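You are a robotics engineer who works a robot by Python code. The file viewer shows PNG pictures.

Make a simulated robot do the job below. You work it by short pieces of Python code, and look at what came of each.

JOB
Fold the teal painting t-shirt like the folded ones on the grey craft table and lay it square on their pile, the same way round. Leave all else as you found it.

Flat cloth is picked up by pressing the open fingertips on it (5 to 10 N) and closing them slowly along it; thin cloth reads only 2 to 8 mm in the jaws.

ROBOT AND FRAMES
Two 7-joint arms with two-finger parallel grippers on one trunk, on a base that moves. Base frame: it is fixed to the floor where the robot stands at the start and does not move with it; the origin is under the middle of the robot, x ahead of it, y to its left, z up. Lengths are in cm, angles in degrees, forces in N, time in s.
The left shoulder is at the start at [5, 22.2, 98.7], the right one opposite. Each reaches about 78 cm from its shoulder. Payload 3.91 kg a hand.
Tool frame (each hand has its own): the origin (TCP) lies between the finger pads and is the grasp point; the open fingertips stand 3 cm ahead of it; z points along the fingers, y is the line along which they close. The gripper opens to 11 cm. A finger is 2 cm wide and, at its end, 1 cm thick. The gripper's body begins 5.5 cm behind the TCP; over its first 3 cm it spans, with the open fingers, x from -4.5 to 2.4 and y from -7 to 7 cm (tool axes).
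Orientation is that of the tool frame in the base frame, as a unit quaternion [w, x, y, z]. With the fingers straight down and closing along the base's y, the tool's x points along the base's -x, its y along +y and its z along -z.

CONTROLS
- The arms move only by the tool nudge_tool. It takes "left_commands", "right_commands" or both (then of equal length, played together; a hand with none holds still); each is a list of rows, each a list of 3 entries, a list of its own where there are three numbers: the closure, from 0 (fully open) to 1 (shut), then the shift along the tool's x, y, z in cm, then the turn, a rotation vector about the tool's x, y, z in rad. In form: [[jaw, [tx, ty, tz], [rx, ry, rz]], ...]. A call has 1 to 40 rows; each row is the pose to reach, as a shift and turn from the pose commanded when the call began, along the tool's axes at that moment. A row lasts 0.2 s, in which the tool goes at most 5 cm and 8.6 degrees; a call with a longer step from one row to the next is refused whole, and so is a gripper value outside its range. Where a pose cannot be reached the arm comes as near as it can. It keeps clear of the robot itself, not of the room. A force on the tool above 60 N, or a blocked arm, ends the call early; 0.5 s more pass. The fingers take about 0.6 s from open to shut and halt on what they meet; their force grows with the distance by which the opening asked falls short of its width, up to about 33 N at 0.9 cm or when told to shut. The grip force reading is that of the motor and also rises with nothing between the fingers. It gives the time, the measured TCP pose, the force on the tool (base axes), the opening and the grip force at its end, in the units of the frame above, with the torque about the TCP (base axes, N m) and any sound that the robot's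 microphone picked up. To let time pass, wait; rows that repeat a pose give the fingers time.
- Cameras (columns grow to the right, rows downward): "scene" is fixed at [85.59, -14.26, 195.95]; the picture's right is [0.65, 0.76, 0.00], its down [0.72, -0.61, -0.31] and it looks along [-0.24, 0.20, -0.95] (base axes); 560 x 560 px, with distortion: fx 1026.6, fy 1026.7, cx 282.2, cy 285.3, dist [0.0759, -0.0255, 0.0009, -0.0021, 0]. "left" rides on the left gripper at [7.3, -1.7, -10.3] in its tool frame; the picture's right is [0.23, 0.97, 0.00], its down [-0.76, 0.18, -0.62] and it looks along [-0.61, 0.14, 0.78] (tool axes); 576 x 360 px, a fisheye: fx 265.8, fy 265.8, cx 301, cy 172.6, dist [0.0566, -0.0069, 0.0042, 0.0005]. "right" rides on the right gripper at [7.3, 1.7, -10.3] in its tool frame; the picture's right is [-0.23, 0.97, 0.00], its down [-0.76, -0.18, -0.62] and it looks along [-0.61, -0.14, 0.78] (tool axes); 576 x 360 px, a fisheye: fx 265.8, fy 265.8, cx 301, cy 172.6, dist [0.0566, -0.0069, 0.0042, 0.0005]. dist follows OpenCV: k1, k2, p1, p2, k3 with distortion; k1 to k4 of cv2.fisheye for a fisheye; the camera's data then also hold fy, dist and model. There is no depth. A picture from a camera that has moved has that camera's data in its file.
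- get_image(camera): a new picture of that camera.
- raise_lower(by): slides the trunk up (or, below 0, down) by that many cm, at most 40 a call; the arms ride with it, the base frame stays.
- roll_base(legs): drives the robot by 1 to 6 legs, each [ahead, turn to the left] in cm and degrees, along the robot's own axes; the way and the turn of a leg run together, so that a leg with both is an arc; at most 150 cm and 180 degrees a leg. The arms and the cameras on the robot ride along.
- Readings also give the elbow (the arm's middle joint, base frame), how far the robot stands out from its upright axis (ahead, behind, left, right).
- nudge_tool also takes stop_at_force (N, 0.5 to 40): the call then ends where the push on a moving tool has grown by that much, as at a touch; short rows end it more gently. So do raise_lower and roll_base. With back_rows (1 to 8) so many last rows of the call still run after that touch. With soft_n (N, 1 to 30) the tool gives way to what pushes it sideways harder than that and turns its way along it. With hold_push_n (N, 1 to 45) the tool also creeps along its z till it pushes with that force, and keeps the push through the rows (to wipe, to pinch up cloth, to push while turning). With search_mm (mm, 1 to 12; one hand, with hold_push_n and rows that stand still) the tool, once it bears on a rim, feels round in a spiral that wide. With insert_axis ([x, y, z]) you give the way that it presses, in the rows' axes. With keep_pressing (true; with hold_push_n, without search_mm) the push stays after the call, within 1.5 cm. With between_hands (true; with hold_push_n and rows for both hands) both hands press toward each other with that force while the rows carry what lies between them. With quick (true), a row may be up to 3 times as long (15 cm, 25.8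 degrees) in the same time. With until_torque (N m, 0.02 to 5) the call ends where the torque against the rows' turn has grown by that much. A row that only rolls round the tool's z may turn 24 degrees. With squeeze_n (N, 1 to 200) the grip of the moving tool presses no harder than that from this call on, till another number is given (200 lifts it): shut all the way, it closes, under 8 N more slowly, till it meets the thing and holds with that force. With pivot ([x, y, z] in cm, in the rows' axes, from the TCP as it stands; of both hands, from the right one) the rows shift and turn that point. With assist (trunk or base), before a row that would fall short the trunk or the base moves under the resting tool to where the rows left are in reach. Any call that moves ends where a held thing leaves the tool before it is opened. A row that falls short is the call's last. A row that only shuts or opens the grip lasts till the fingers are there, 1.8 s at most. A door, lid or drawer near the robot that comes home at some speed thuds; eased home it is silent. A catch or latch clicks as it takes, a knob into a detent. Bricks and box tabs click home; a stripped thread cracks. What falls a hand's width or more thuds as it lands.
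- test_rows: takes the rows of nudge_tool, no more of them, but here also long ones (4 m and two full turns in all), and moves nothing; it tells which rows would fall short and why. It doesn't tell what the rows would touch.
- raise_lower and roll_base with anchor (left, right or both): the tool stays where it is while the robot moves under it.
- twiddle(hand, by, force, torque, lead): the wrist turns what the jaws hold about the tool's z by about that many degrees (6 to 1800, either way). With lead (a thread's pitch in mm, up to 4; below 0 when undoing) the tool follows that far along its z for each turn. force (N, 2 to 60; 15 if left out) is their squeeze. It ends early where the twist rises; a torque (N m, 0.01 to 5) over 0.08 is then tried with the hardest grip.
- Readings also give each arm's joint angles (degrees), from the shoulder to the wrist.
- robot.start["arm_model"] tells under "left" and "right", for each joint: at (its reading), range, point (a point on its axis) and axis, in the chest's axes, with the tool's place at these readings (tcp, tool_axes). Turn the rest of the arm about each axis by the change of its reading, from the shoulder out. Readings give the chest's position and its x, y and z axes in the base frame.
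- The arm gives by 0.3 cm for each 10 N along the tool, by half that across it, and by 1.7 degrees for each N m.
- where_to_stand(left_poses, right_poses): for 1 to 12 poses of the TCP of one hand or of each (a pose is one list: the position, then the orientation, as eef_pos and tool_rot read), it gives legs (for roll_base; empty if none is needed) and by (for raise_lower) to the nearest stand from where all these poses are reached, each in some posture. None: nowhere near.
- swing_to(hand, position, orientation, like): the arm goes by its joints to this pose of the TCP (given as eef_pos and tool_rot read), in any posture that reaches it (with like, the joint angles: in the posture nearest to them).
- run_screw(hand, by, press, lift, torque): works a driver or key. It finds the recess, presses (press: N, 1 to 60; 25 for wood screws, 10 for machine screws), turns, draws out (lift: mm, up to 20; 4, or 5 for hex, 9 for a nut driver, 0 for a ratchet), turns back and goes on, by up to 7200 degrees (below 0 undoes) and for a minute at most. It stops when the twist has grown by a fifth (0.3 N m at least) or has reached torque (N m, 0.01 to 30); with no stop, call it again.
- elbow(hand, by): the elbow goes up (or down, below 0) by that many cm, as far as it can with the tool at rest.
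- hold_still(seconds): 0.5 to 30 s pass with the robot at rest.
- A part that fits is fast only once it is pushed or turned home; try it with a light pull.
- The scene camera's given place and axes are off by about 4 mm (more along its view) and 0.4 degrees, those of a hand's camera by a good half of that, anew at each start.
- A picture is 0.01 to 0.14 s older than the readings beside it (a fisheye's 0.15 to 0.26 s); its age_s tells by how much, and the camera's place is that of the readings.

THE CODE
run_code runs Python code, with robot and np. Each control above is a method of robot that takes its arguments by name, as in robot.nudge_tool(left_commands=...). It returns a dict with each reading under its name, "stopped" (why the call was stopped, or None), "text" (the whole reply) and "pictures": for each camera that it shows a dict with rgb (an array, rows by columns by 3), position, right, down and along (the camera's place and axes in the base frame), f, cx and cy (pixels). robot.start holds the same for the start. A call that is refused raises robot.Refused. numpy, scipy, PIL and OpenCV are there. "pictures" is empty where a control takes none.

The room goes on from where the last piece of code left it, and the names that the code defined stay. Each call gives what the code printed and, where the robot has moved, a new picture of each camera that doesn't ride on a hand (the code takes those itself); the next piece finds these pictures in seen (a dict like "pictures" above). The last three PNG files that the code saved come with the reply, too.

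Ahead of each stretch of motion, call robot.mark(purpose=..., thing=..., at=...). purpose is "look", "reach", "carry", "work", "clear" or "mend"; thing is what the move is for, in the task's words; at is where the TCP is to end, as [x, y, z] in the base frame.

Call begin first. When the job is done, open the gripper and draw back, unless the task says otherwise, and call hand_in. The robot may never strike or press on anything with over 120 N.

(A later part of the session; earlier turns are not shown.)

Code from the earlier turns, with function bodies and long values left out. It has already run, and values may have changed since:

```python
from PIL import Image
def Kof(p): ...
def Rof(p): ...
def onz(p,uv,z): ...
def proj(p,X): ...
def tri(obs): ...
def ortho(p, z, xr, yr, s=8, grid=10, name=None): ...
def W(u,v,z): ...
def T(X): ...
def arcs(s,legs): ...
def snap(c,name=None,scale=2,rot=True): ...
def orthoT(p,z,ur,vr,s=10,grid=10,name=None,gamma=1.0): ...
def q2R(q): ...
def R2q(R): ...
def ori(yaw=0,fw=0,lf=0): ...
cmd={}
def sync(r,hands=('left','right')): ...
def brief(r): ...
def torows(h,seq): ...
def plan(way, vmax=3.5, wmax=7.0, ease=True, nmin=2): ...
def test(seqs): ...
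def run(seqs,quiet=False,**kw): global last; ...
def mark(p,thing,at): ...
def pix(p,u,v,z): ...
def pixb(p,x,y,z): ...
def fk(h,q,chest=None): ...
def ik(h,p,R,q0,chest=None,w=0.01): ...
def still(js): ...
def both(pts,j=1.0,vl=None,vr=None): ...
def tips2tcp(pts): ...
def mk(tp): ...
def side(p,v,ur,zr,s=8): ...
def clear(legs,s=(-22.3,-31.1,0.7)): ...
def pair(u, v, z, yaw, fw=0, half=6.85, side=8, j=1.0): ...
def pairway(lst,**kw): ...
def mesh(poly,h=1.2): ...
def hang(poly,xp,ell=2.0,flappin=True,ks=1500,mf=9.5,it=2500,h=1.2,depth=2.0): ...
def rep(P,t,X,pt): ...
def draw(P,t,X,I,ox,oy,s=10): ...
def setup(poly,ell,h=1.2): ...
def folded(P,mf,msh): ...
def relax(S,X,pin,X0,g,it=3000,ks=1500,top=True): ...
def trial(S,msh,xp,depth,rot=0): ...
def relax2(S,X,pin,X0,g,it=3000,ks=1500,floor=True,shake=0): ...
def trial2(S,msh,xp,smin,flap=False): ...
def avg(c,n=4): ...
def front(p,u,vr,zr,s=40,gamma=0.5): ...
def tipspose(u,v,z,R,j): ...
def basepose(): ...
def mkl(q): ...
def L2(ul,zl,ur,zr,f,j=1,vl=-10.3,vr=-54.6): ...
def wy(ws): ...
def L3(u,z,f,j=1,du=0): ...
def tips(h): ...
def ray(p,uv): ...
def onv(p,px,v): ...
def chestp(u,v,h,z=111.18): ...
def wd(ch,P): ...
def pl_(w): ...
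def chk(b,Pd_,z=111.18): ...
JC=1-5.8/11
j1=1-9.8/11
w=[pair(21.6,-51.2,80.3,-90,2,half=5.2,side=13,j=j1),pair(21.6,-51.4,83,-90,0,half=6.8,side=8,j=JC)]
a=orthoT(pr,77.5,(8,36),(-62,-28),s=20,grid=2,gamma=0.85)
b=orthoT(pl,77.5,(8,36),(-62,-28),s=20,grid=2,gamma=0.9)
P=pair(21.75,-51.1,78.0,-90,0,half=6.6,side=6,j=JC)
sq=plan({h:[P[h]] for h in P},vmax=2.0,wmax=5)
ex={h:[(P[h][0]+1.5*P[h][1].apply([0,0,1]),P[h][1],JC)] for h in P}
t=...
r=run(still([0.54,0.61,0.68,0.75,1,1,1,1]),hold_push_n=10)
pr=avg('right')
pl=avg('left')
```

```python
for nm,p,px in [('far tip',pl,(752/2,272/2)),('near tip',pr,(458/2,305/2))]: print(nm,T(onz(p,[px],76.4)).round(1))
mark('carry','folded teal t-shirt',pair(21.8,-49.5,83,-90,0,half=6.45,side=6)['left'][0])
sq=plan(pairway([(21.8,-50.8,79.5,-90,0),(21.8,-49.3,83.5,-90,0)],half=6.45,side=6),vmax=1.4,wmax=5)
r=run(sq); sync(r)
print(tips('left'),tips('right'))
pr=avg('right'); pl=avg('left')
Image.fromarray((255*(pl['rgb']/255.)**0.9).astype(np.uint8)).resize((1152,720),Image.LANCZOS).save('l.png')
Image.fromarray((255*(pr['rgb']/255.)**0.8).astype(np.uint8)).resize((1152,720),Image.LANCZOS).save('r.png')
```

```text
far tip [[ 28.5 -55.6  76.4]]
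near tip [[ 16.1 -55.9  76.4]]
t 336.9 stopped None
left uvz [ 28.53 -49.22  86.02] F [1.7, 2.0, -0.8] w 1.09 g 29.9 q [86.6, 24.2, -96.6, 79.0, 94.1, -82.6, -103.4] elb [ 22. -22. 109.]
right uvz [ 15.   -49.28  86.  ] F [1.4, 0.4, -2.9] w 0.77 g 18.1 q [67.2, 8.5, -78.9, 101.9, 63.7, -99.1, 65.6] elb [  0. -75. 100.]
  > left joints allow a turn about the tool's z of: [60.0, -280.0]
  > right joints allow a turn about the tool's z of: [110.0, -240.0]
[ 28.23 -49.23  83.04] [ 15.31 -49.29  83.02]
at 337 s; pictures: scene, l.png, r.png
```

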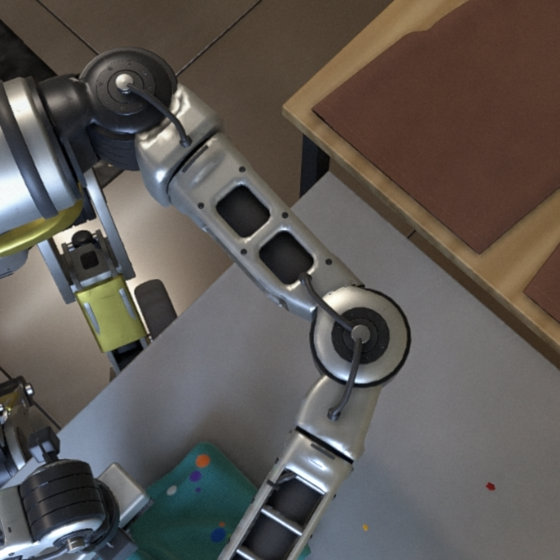

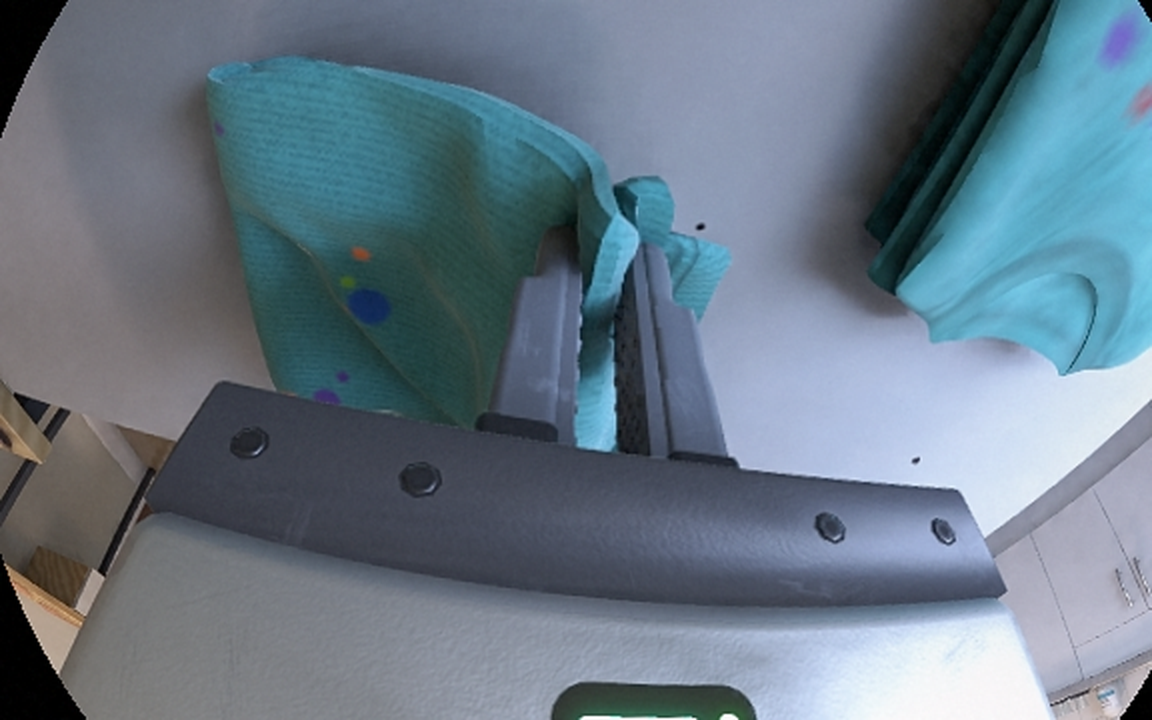

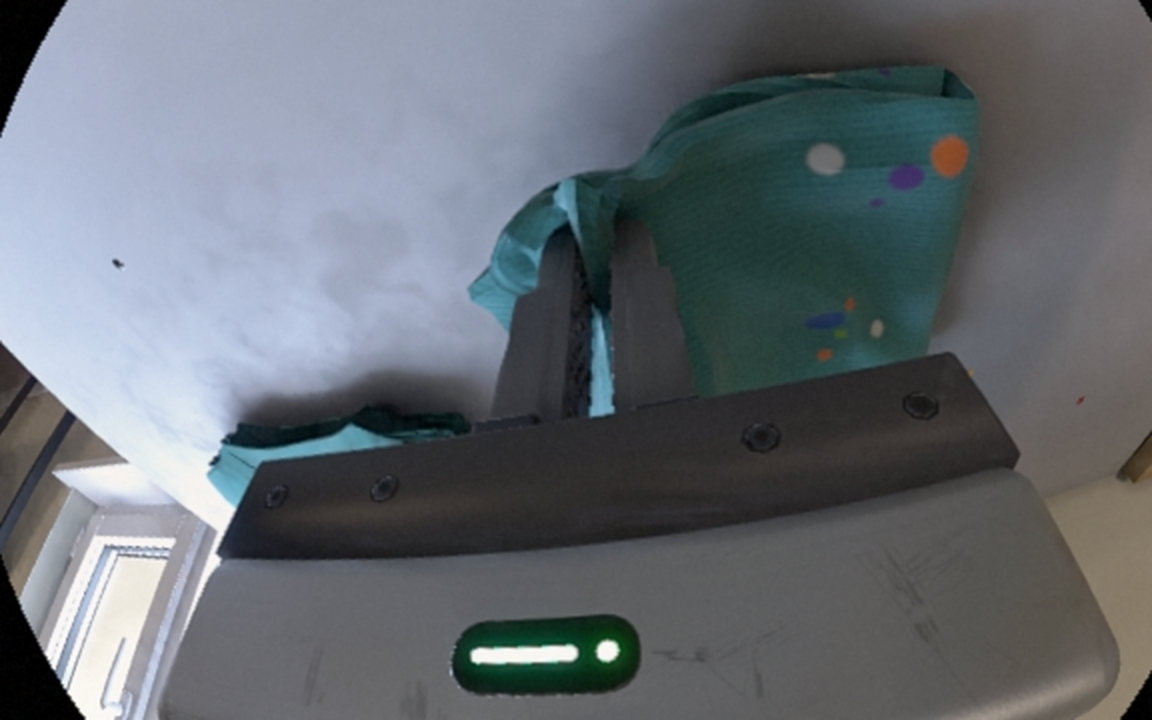

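```python
orthoT(pl,80.0,(18,50),(-86,-56),s=26,grid=2,name='ol.png',gamma=1.1)
print(clear([[4,0]],basepose()))
A={'hang':pair(45.5,-70.9,98.5,0,58,half=6.45,side=6),'mid':pair(39,-70.9,87,0,60,half=6.45,side=6),'end':pair(33.5,-70.9,82.3,0,62,half=6.45,side=6),'out':pair(24,-70.9,83,0,30,half=6.45,side=6),'stroke':pair(33,-70.9,81.5,0,-3,half=5.1,side=14),'pat':pair(47,-70.9,82,0,40,half=6,side=8)}
for b in [basepose(),arcs(basepose(),[[4,0]]),arcs(basepose(),[[4,-4]])]:
    print(np.round(b,1),{k:wd(chestp(*b),P) for k,P in A.items()})
chk(tuple(arcs(basepose(),[[4,0]])),A)
```

```text
(array([11.3,  3.9, 22. ]), array([-16.8, -40.9, -22.4]))
[-20.5 -39.4 -22.4] {'hang': [53.8, 54.4], 'mid': [51.4, 49.7], 'end': [50.3, 46.4], 'out': [47.1, 42.5], 'stroke': [58.1, 62.2], 'pat': [59.0, 61.5]}
[-16.8 -40.9 -22.4] {'hang': [50.3, 50.4], 'mid': [48.3, 45.8], 'end': [47.5, 42.8], 'out': [44.3, 38.6], 'stroke': [54.4, 58.3], 'pat': [55.4, 57.6]}
[-16.9 -41.  -26.4] {'hang': [48.7, 52.0], 'mid': [46.8, 47.3], 'end': [46.2, 44.2], 'out': [42.8, 40.1], 'stroke': [52.8, 59.9], 'pat': [53.8, 59.1]}
(np.float64(-16.82333520936581), np.float64(-40.8836573034246), np.float64(-22.444245363788596))
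  hang l 0.04 q2=3 q4=69 q6=-78 q7=3
  hang r 0.09 q2=29 q4=69 q6=-39 q7=-72
  mid l 0.04 q2=1 q4=77 q6=-85 q7=17
  mid r 0.05 q2=36 q4=85 q6=-14 q7=3
  end l 0.05 q2=-2 q4=79 q6=-91 q7=24
  end r 0.04 q2=47 q4=94 q6=-19 q7=4
  out l 0.04 q2=0 q4=89 q6=-91 q7=22
  out r 0.05 q2=54 q4=105 q6=-57 q7=-60
  stroke l 0.03 q2=2 q4=51 q6=-69 q7=-19
  stroke r 0.26 q2=7 q4=26 q6=-91 q7=-95
  pat l 0.05 q2=-1 q4=46 q6=-58 q7=-4
  pat r 0.23 q2=9 q4=32 q6=-45 q7=-100
at 337 s; pictures: ol.png
```

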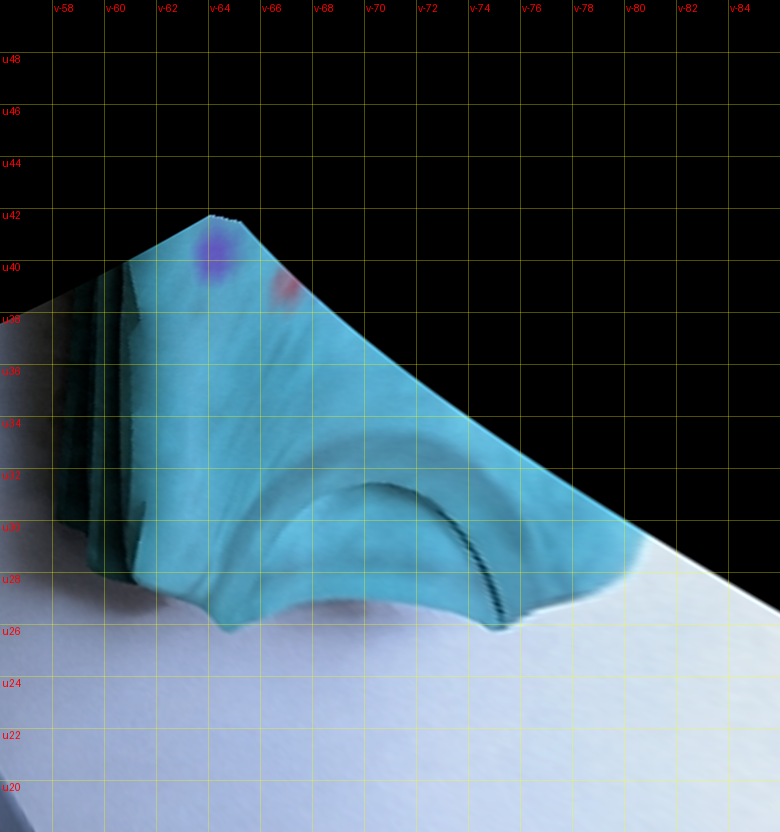

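```python
kw=dict(half=6.45,side=6)
mark('carry','folded teal t-shirt',pair(42,-70.8,101,0,45,**kw)['left'][0])
sq=plan(pairway([(21.8,-47.5,90,-90,0),(22,-47.5,95.5,-88,2),(23.5,-50,99.5,-74,10)],**kw),vmax=2.2,wmax=5)
t=robot.test_rows(left_commands=torows('left',sq['left']),right_commands=torows('right',sq['right'])); print(t['text'][:900])
if 'every row' in t['text']:
    r=run(sq)
    pr=avg('right'); pl=avg('left')
    Image.fromarray((255*(pl['rgb']/255.)**0.9).astype(np.uint8)).resize((1152,720),Image.LANCZOS).save('l.png')
    Image.fromarray((255*(pr['rgb']/255.)**0.8).astype(np.uint8)).resize((1152,720),Image.LANCZOS).save('r.png')
```

```text
every row is in reach
t 339.6 stopped None
left uvz [ 29.95 -47.58 102.41] F [1.5, 1.2, -1.0] w 1.05 g 29.1 q [101.3, 33.3, -88.1, 84.9, 104.9, -88.5, -89.1] elb [ 22. -17. 116.]
right uvz [ 16.9  -51.4  102.44] F [2.2, 1.3, -1.7] w 0.77 g 18.0 q [102.9, 7.4, -84.7, 96.8, 92.7, -99.5, 50.5] elb [  2. -75. 118.]
  > left joints allow a turn about the tool's z of: [80.0, -280.0]
  > right joints allow a turn about the tool's z of: [120.0, -220.0]
at 340 s; pictures: scene, l.png, r.png
```

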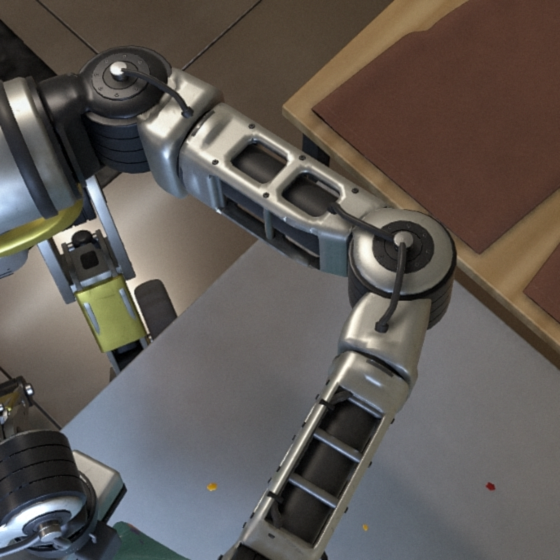

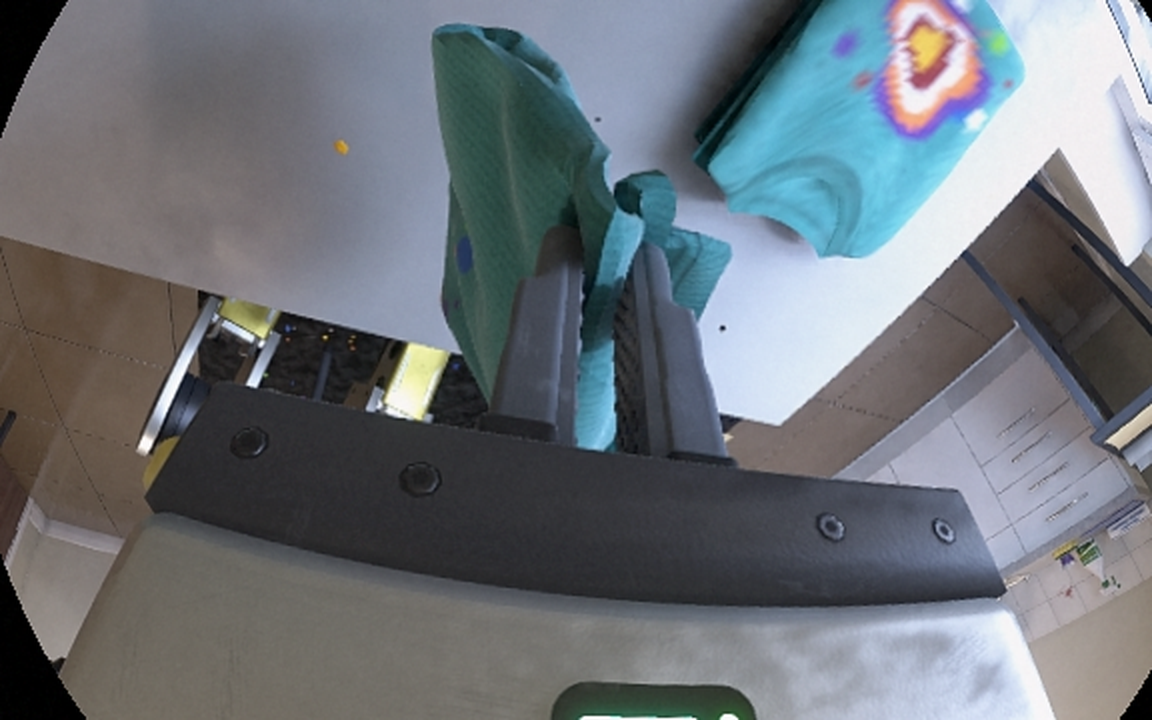

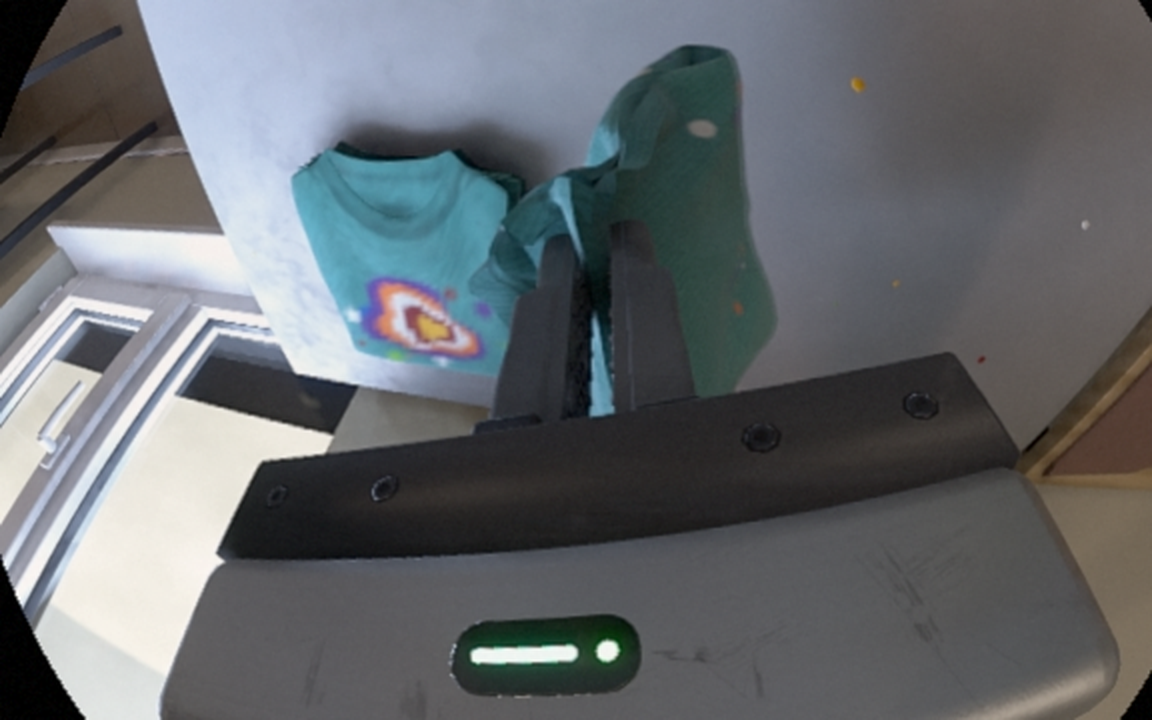

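```python
print(clear([[4,3]],basepose()))
last=robot.roll_base(legs=[[4,3]]); sync(last); brief(last); print(basepose())
print(tips('left'),tips('right'))
sq=plan(pairway([(34,-59,100.5,-40,28),(44,-70.8,100.5,0,52)],**kw),vmax=2.8,wmax=6)
print(len(sq['left']))
t=robot.test_rows(left_commands=torows('left',sq['left']),right_commands=torows('right',sq['right'])); print(t['text'][:900])
if 'every row' in t['text']:
    r=run(sq)
    pr=avg('right',6); pl=avg('left',6)
    Image.fromarray((255*(pl['rgb']/255.)**0.9).astype(np.uint8)).resize((1152,720),Image.LANCZOS).save('l.png')
    Image.fromarray((255*(pr['rgb']/255.)**0.8).astype(np.uint8)).resize((1152,720),Image.LANCZOS).save('r.png')
```

```text
(array([11.2,  4.5, 22.3]), array([-16.8, -40.8, -19.4]))
t 341.5 stopped None
left uvz [ 34.05 -46.54 102.36] F [2.2, 2.6, 0.3] w 1.05 g 29.3 q [101.3, 33.2, -88.2, 84.8, 104.8, -88.5, -89.0] elb [ 24. -16. 116.]
right uvz [ 21.17 -50.96 102.38] F [2.8, 0.5, 0.3] w 0.77 g 17.6 q [102.8, 7.3, -84.7, 96.7, 92.6, -99.5, 50.6] elb [  7. -75. 118.]
(np.float64(-16.827487399466456), np.float64(-40.82053242941348), np.float64(-19.60422897830468))
[ 33.91 -47.15  99.42] [ 21.62 -51.36  99.44]
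16
every row is in reach
t 345.4 stopped None
left uvz [ 41.58 -64.12 102.37] F [0.9, 1.3, 1.1] w 0.95 g 26.3 q [100.6, -0.9, -100.8, 65.8, 51.9, -76.3, 1.2] elb [ 22. -34. 116.]
right uvz [ 41.7  -77.6  102.47] F [-2.8, 3.2, -0.9] w 0.75 g 17.1 q [92.3, 35.9, -88.1, 73.9, 78.0, -42.6, -69.2] elb [ -1. -87. 112.]
  > left joints allow a turn about the tool's z of: [180.0, -210.0]
  > right joints allow a turn about the tool's z of: [250.0, -100.0]
at 346 s; pictures: scene, l.png, r.png
```

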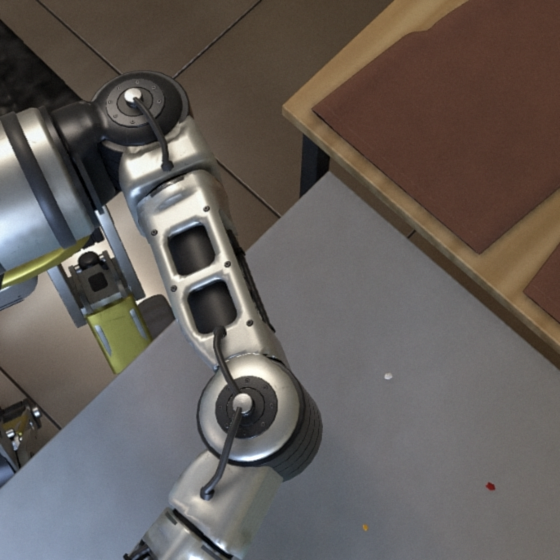

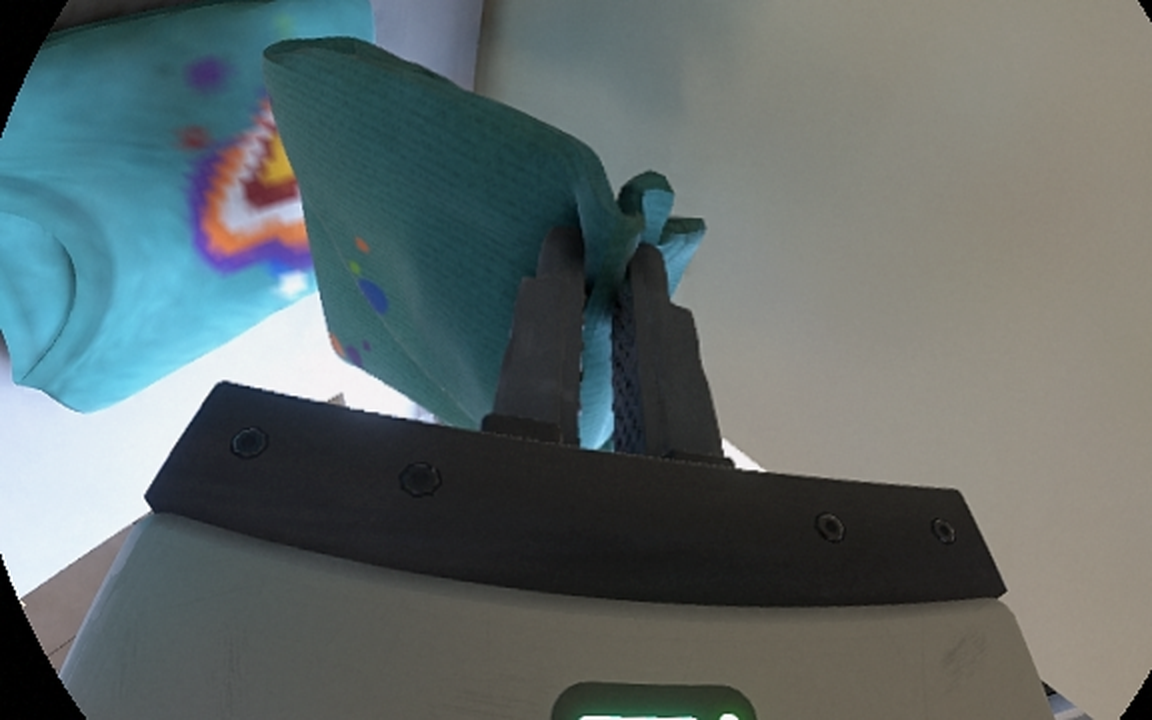

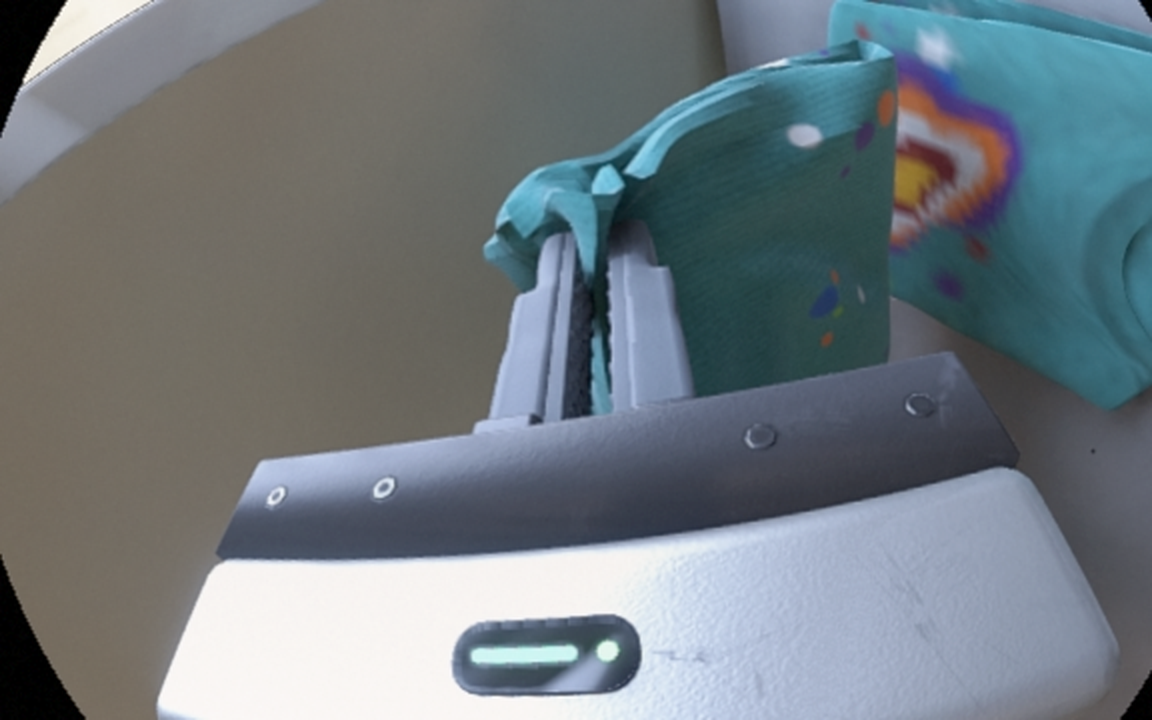

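```python
def t2(nm,a_,b_):
    X,e=tri([(pl,(a_[0]/2,a_[1]/2)),(pr,(b_[0]/2,b_[1]/2))]); print(nm,T(X).round(1),e); return T(X)
t2('big orange',(338,345),(886,108)); t2('purple',(353,357),(865,136)); t2('blue',(373,296),(824,301)); t2('small orange',(362,245),(827,340))
t2('pile purple',(207,74),(950,287)); t2('pile red',(191,138),(976,246)); t2('pile white',(291,285),(936,46))
a=orthoT(pr,79.8,(20,56),(-88,-54),s=19,grid=2,gamma=0.9); b=orthoT(pl,79.8,(20,56),(-88,-54),s=19,grid=2,gamma=1.0)
Image.fromarray(np.hstack([np.array(b),np.array(a)])).save('o.png')
for z in (83,84,85): print(z,'left corner',T(onz(pl,[(264/2,55/2),(340/2,38/2)],z)).round(1).tolist(),'right corner',T(onz(pr,[(896/2,58/2),(865/2,41/2)],z)).round(1).tolist(), 'right corner from left', T(onz(pl,[(334/2,350/2)],z)).round(1).tolist())
```

```text
big orange [ 41.9 -77.6  87.2] [0.19, 0.19]
purple [ 41.9 -77.   89. ] [0.21, 0.21]
blue [ 41.8 -70.7  91.9] [0.18, 0.18]
small orange [ 41.6 -68.2  91.5] [0.19, 0.19]
pile purple [ 39.8 -64.2  79.5] [0.24, 0.24]
pile red [ 38.8 -67.4  79. ] [0.43, 0.43]
pile white [ 42.5 -78.4  80. ] [0.27, 0.27]
83 left corner [[41.4, -62.8, 83.0], [45.1, -62.7, 83.0]] right corner [[43.6, -78.3, 83.0], [45.2, -78.9, 83.0]] right corner from left [[43.2, -82.4, 83.0]]
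84 left corner [[41.0, -62.5, 84.0], [44.6, -62.4, 84.0]] right corner [[43.2, -78.6, 84.0], [44.7, -79.2, 84.0]] right corner from left [[42.8, -81.3, 84.0]]
85 left corner [[40.7, -62.2, 85.0], [44.1, -62.1, 85.0]] right corner [[42.7, -78.9, 85.0], [44.2, -79.5, 85.0]] right corner from left [[42.3, -80.2, 85.0]]
at 346 s; pictures: o.png
```

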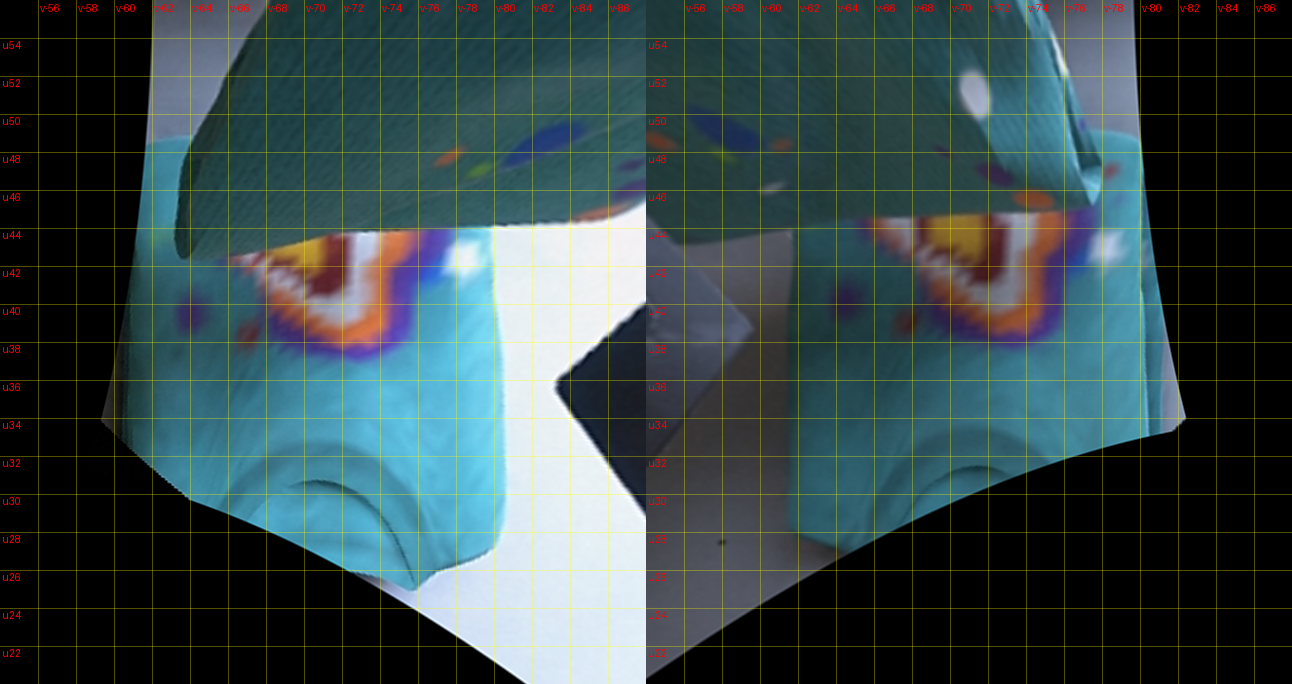

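```python
mark('carry','folded teal t-shirt (lay on the pile)',pair(35.5,-70.7,83,0,64,**kw)['left'][0])
sq=plan(pairway([(48.8,-70.7,99,0,55),(50.2,-70.7,95.3,0,57),(47.5,-70.7,92.8,0,60),(43,-70.7,90,0,63)],**kw),vmax=1.5,wmax=5)
print(len(sq['left']))
t=robot.test_rows(left_commands=torows('left',sq['left']),right_commands=torows('right',sq['right'])); print(t['text'][:900])
if 'every row' in t['text']:
    r=run(sq)
    pr=avg('right',6); pl=avg('left',6)
    Image.fromarray((255*(pl['rgb']/255.)**0.9).astype(np.uint8)).resize((1152,720),Image.LANCZOS).save('l.png')
    Image.fromarray((255*(pr['rgb']/255.)**0.8).astype(np.uint8)).resize((1152,720),Image.LANCZOS).save('r.png')
    a=orthoT(pr,80.3,(20,56),(-88,-54),s=19,grid=2,gamma=0.9); b=orthoT(pl,80.3,(20,56),(-88,-54),s=19,grid=2,gamma=0.9)
    Image.fromarray(np.hstack([np.array(b),np.array(a)])).save('o.png')
```

```text
15
every row is in reach
t 349.5 stopped None
left uvz [ 40.34 -63.96  91.42] F [0.7, 2.4, -0.8] w 0.94 g 25.2 q [90.3, -3.9, -113.6, 69.0, 32.9, -75.1, 20.3] elb [ 22. -35. 110.]
right uvz [ 40.34 -77.47  91.46] F [-2.7, 3.7, -2.3] w 0.75 g 16.9 q [73.2, 40.2, -84.9, 80.3, 45.6, -23.1, -49.9] elb [ -4. -88. 104.]
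  > left joints allow a turn about the tool's z of: [210.0, -200.0]
  > right joints allow a turn about the tool's z of: [300.0, -240.0]
at 350 s; pictures: scene, l.png, r.png, o.png
```

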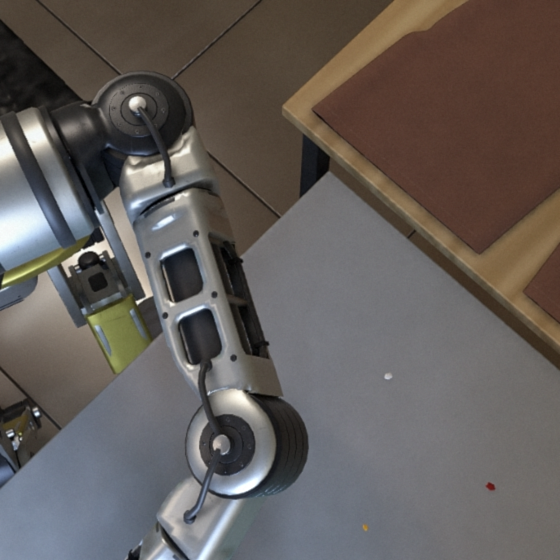

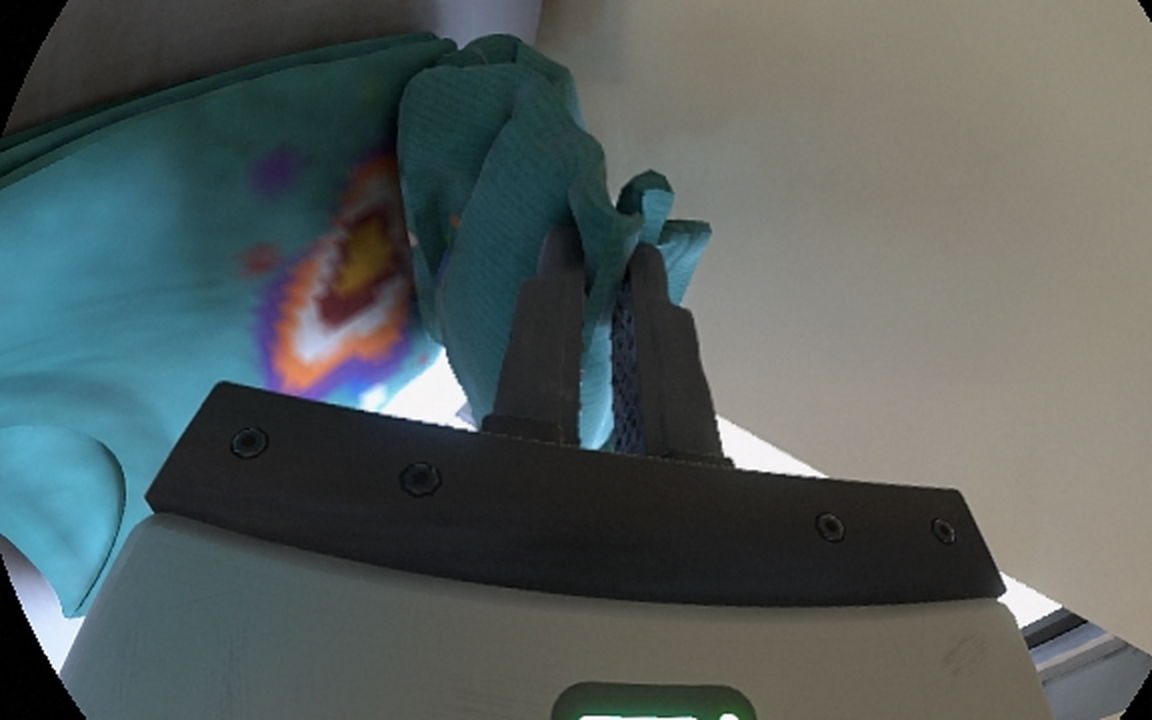

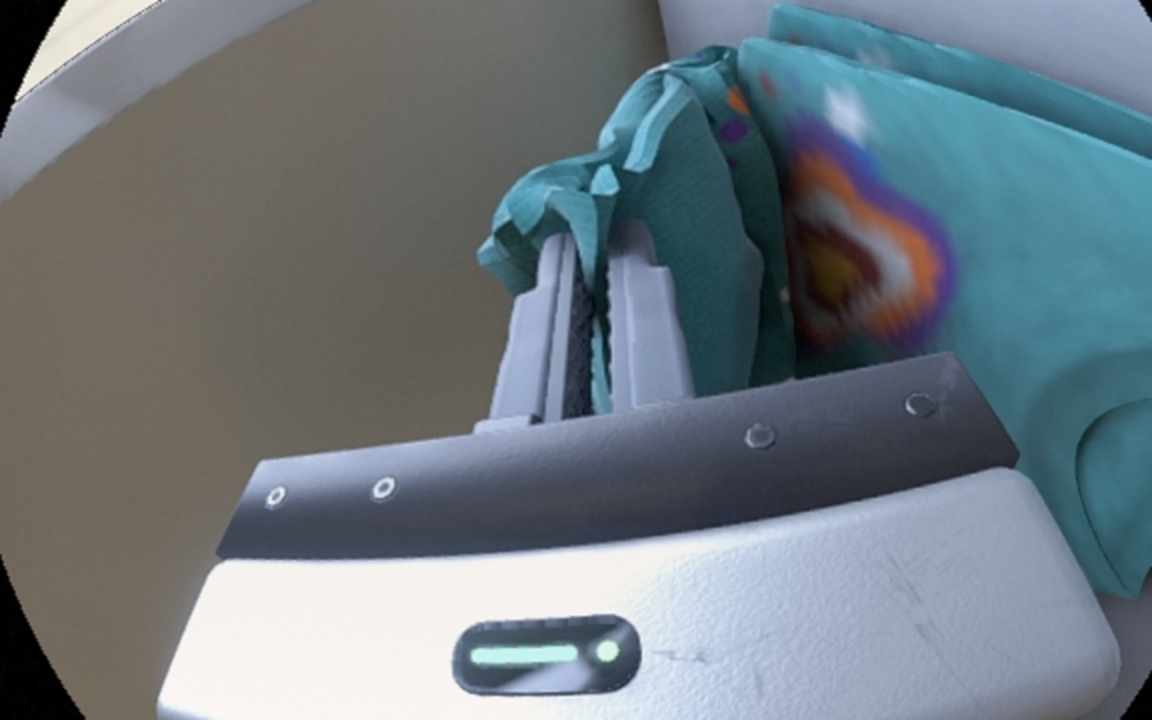

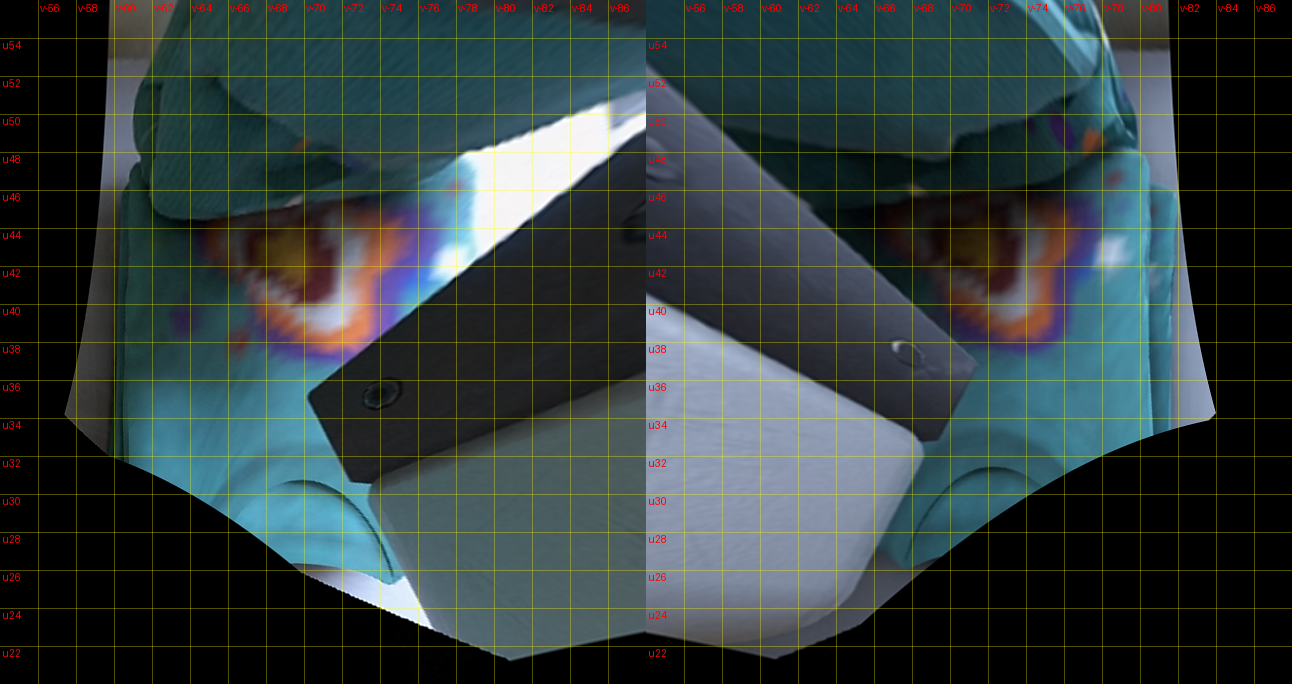

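```python
mark('mend','folded teal t-shirt (set its fold on the far edge)',pair(50.5,-70.7,97,-5,72,**kw)['left'][0])
sq=plan(pairway([(46.5,-70.7,95.5,-2,68),(50.3,-70.7,97.5,-5,73)],**kw),vmax=1.6,wmax=5)
t=robot.test_rows(left_commands=torows('left',sq['left']),right_commands=torows('right',sq['right'])); print(t['text'][:900])
if 'every row' in t['text']:
    r=run(sq)
    pr=avg('right',6); pl=avg('left',6)
    Image.fromarray((255*(pl['rgb']/255.)**0.8).astype(np.uint8)).resize((1152,720),Image.LANCZOS).save('l.png')
    Image.fromarray((255*(pr['rgb']/255.)**0.8).astype(np.uint8)).resize((1152,720),Image.LANCZOS).save('r.png')
```

```text
every row is in reach
t 352.2 stopped None
left uvz [ 47.99 -63.74  98.39] F [2.4, 2.3, -0.6] w 0.92 g 24.8 q [94.9, -1.2, -115.2, 61.0, 26.9, -62.7, 15.3] elb [ 22. -34. 113.]
right uvz [ 46.83 -77.19  98.43] F [-5.0, 3.3, -5.9] w 0.73 g 16.6 q [74.5, 29.4, -76.5, 67.9, 33.6, -23.4, -44.1] elb [  1. -84. 104.]
  > left joints allow a turn about the tool's z of: [200.0, -210.0]
  > right joints allow a turn about the tool's z of: [270.0, -240.0]
at 354 s; pictures: scene, l.png, r.png
```

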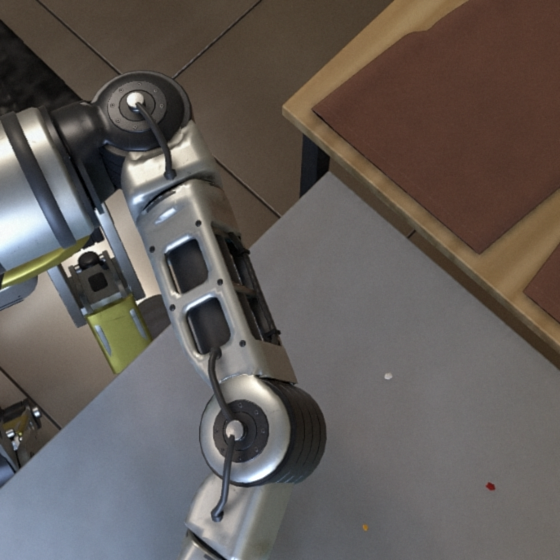

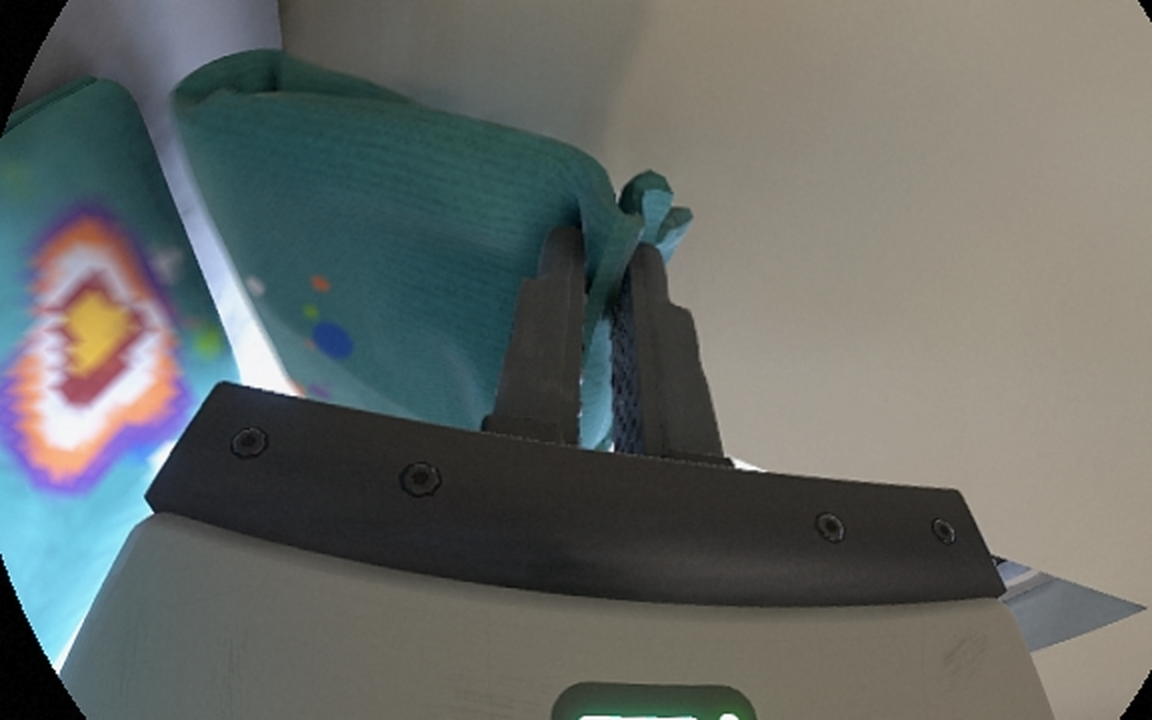

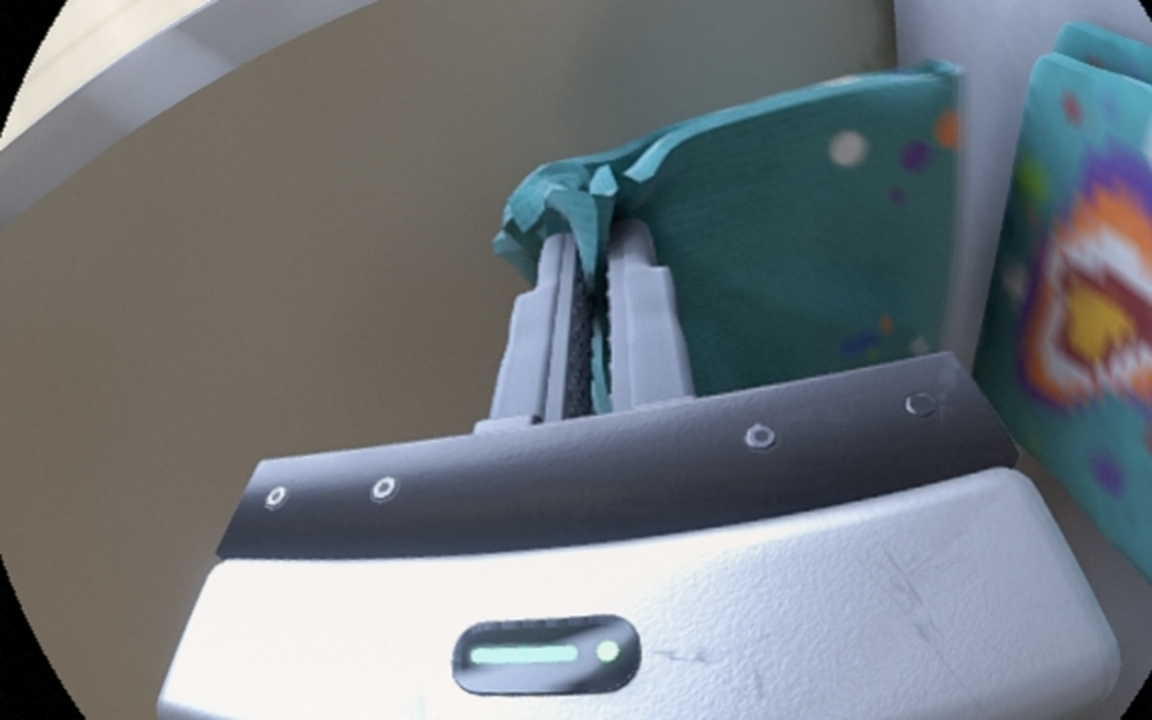

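```python
pr=avg('right',3); pl=avg('left',3)
Image.fromarray((255*(pl['rgb']/255.)**0.7).astype(np.uint8)).resize((1152,720),Image.LANCZOS).save('l.png')
Image.fromarray((255*(pr['rgb']/255.)**0.7).astype(np.uint8)).resize((1152,720),Image.LANCZOS).save('r.png')
```

```text
at 356 s; pictures: l.png, r.png
```

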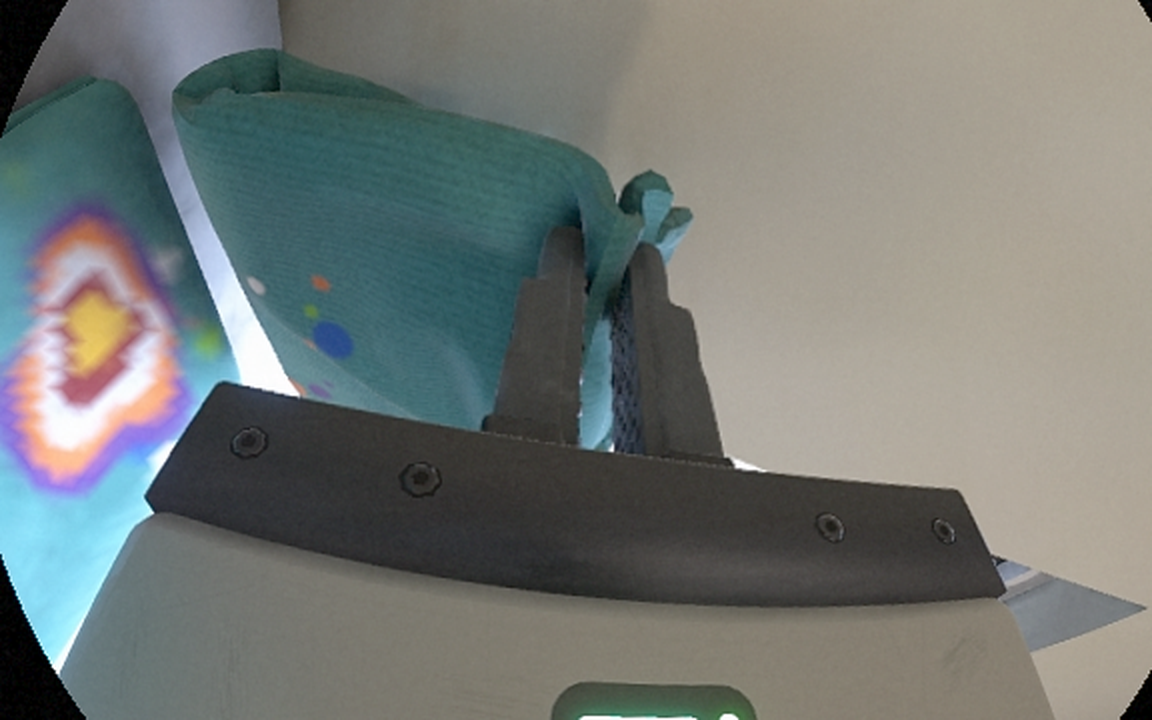

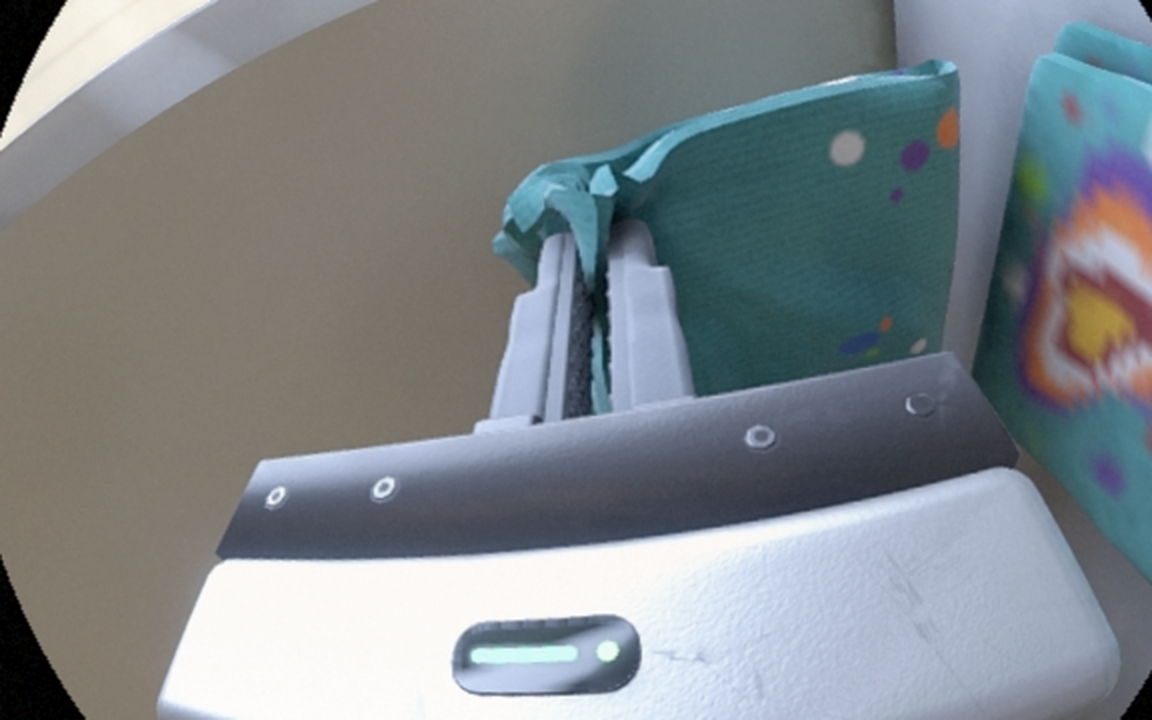

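```python
t2('big orange',(297,392),(950,129)); t2('purple',(318,393),(915,156)); t2('blue',(333,340),(859,344)); t2('white',(256,286),(919,346))
for z in (81.5,82.5,83.5): print(z,'left corner',T(onz(pl,[(174/2,100/2),(272/2,50/2)],z)).round(1).tolist(),'right corner',T(onz(pr,[(958/2,70/2),(935/2,60/2)],z)).round(1).tolist())
print(tips('left'),tips('right'))
```

```text
big orange [ 49.  -77.7  84.3] [0.21, 0.21]
purple [ 49.2 -77.   85.8] [0.24, 0.24]
blue [ 48.5 -70.4  88.8] [0.17, 0.17]
white [ 48.3 -68.8  85.5] [0.22, 0.22]
81.5 left corner [[49.4, -62.4, 81.5], [54.3, -62.4, 81.5]] right corner [[51.3, -79.0, 81.5], [52.6, -79.2, 81.5]]
82.5 left corner [[48.8, -62.0, 82.5], [53.5, -62.0, 82.5]] right corner [[50.5, -79.3, 82.5], [51.7, -79.5, 82.5]]
83.5 left corner [[48.2, -61.6, 83.5], [52.7, -61.5, 83.5]] right corner [[49.7, -79.6, 83.5], [50.8, -79.8, 83.5]]
[ 50.8  -64.3   97.52] [ 49.7  -77.13  97.55]
at 356 s; pictures: none, as the robot has not moved
```

```python
mark('carry','folded teal t-shirt (lay on the pile)',pair(35.5,-70.7,83.5,0,66,**kw)['left'][0])
sq=plan(pairway([(50.0,-70.7,95.0,-5,73),(46,-70.7,94.0,-3,73),(41.3,-70.7,91.5,-1,73),(38,-70.7,87.8,0,72)],**kw),vmax=1.4,wmax=5)
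print(len(sq['left']))
t=robot.test_rows(left_commands=torows('left',sq['left']),right_commands=torows('right',sq['right'])); print(t['text'][:900])
if 'every row' in t['text']:
    r=run(sq)
    pr=avg('right',4); pl=avg('left',4)
    Image.fromarray((255*(pl['rgb']/255.)**0.8).astype(np.uint8)).resize((1152,720),Image.LANCZOS).save('l.png')
    Image.fromarray((255*(pr['rgb']/255.)**0.8).astype(np.uint8)).resize((1152,720),Image.LANCZOS).save('r.png')
    a=orthoT(pr,80.3,(20,56),(-88,-54),s=19,grid=2,gamma=0.9); b=orthoT(pl,80.3,(20,56),(-88,-54),s=19,grid=2,gamma=0.8)
    Image.fromarray(np.hstack([np.array(b),np.array(a)])).save('o.png')
```

```text
15
every row is in reach
t 359.8 stopped None
left uvz [ 35.11 -63.91  88.71] F [3.3, 2.7, 1.2] w 0.94 g 25.1 q [86.4, -7.8, -119.3, 75.6, 22.6, -86.8, 31.2] elb [ 21. -37. 108.]
right uvz [ 35.17 -77.47  88.8 ] F [-3.7, 4.5, -1.8] w 0.73 g 16.9 q [51.0, 46.6, -66.3, 92.7, 14.8, -20.3, -35.7] elb [-10. -88.  98.]
  > left joints allow a turn about the tool's z of: [220.0, -190.0]
  > right joints allow a turn about the tool's z of: [270.0, -240.0]
at 361 s; pictures: scene, l.png, r.png, o.png
```

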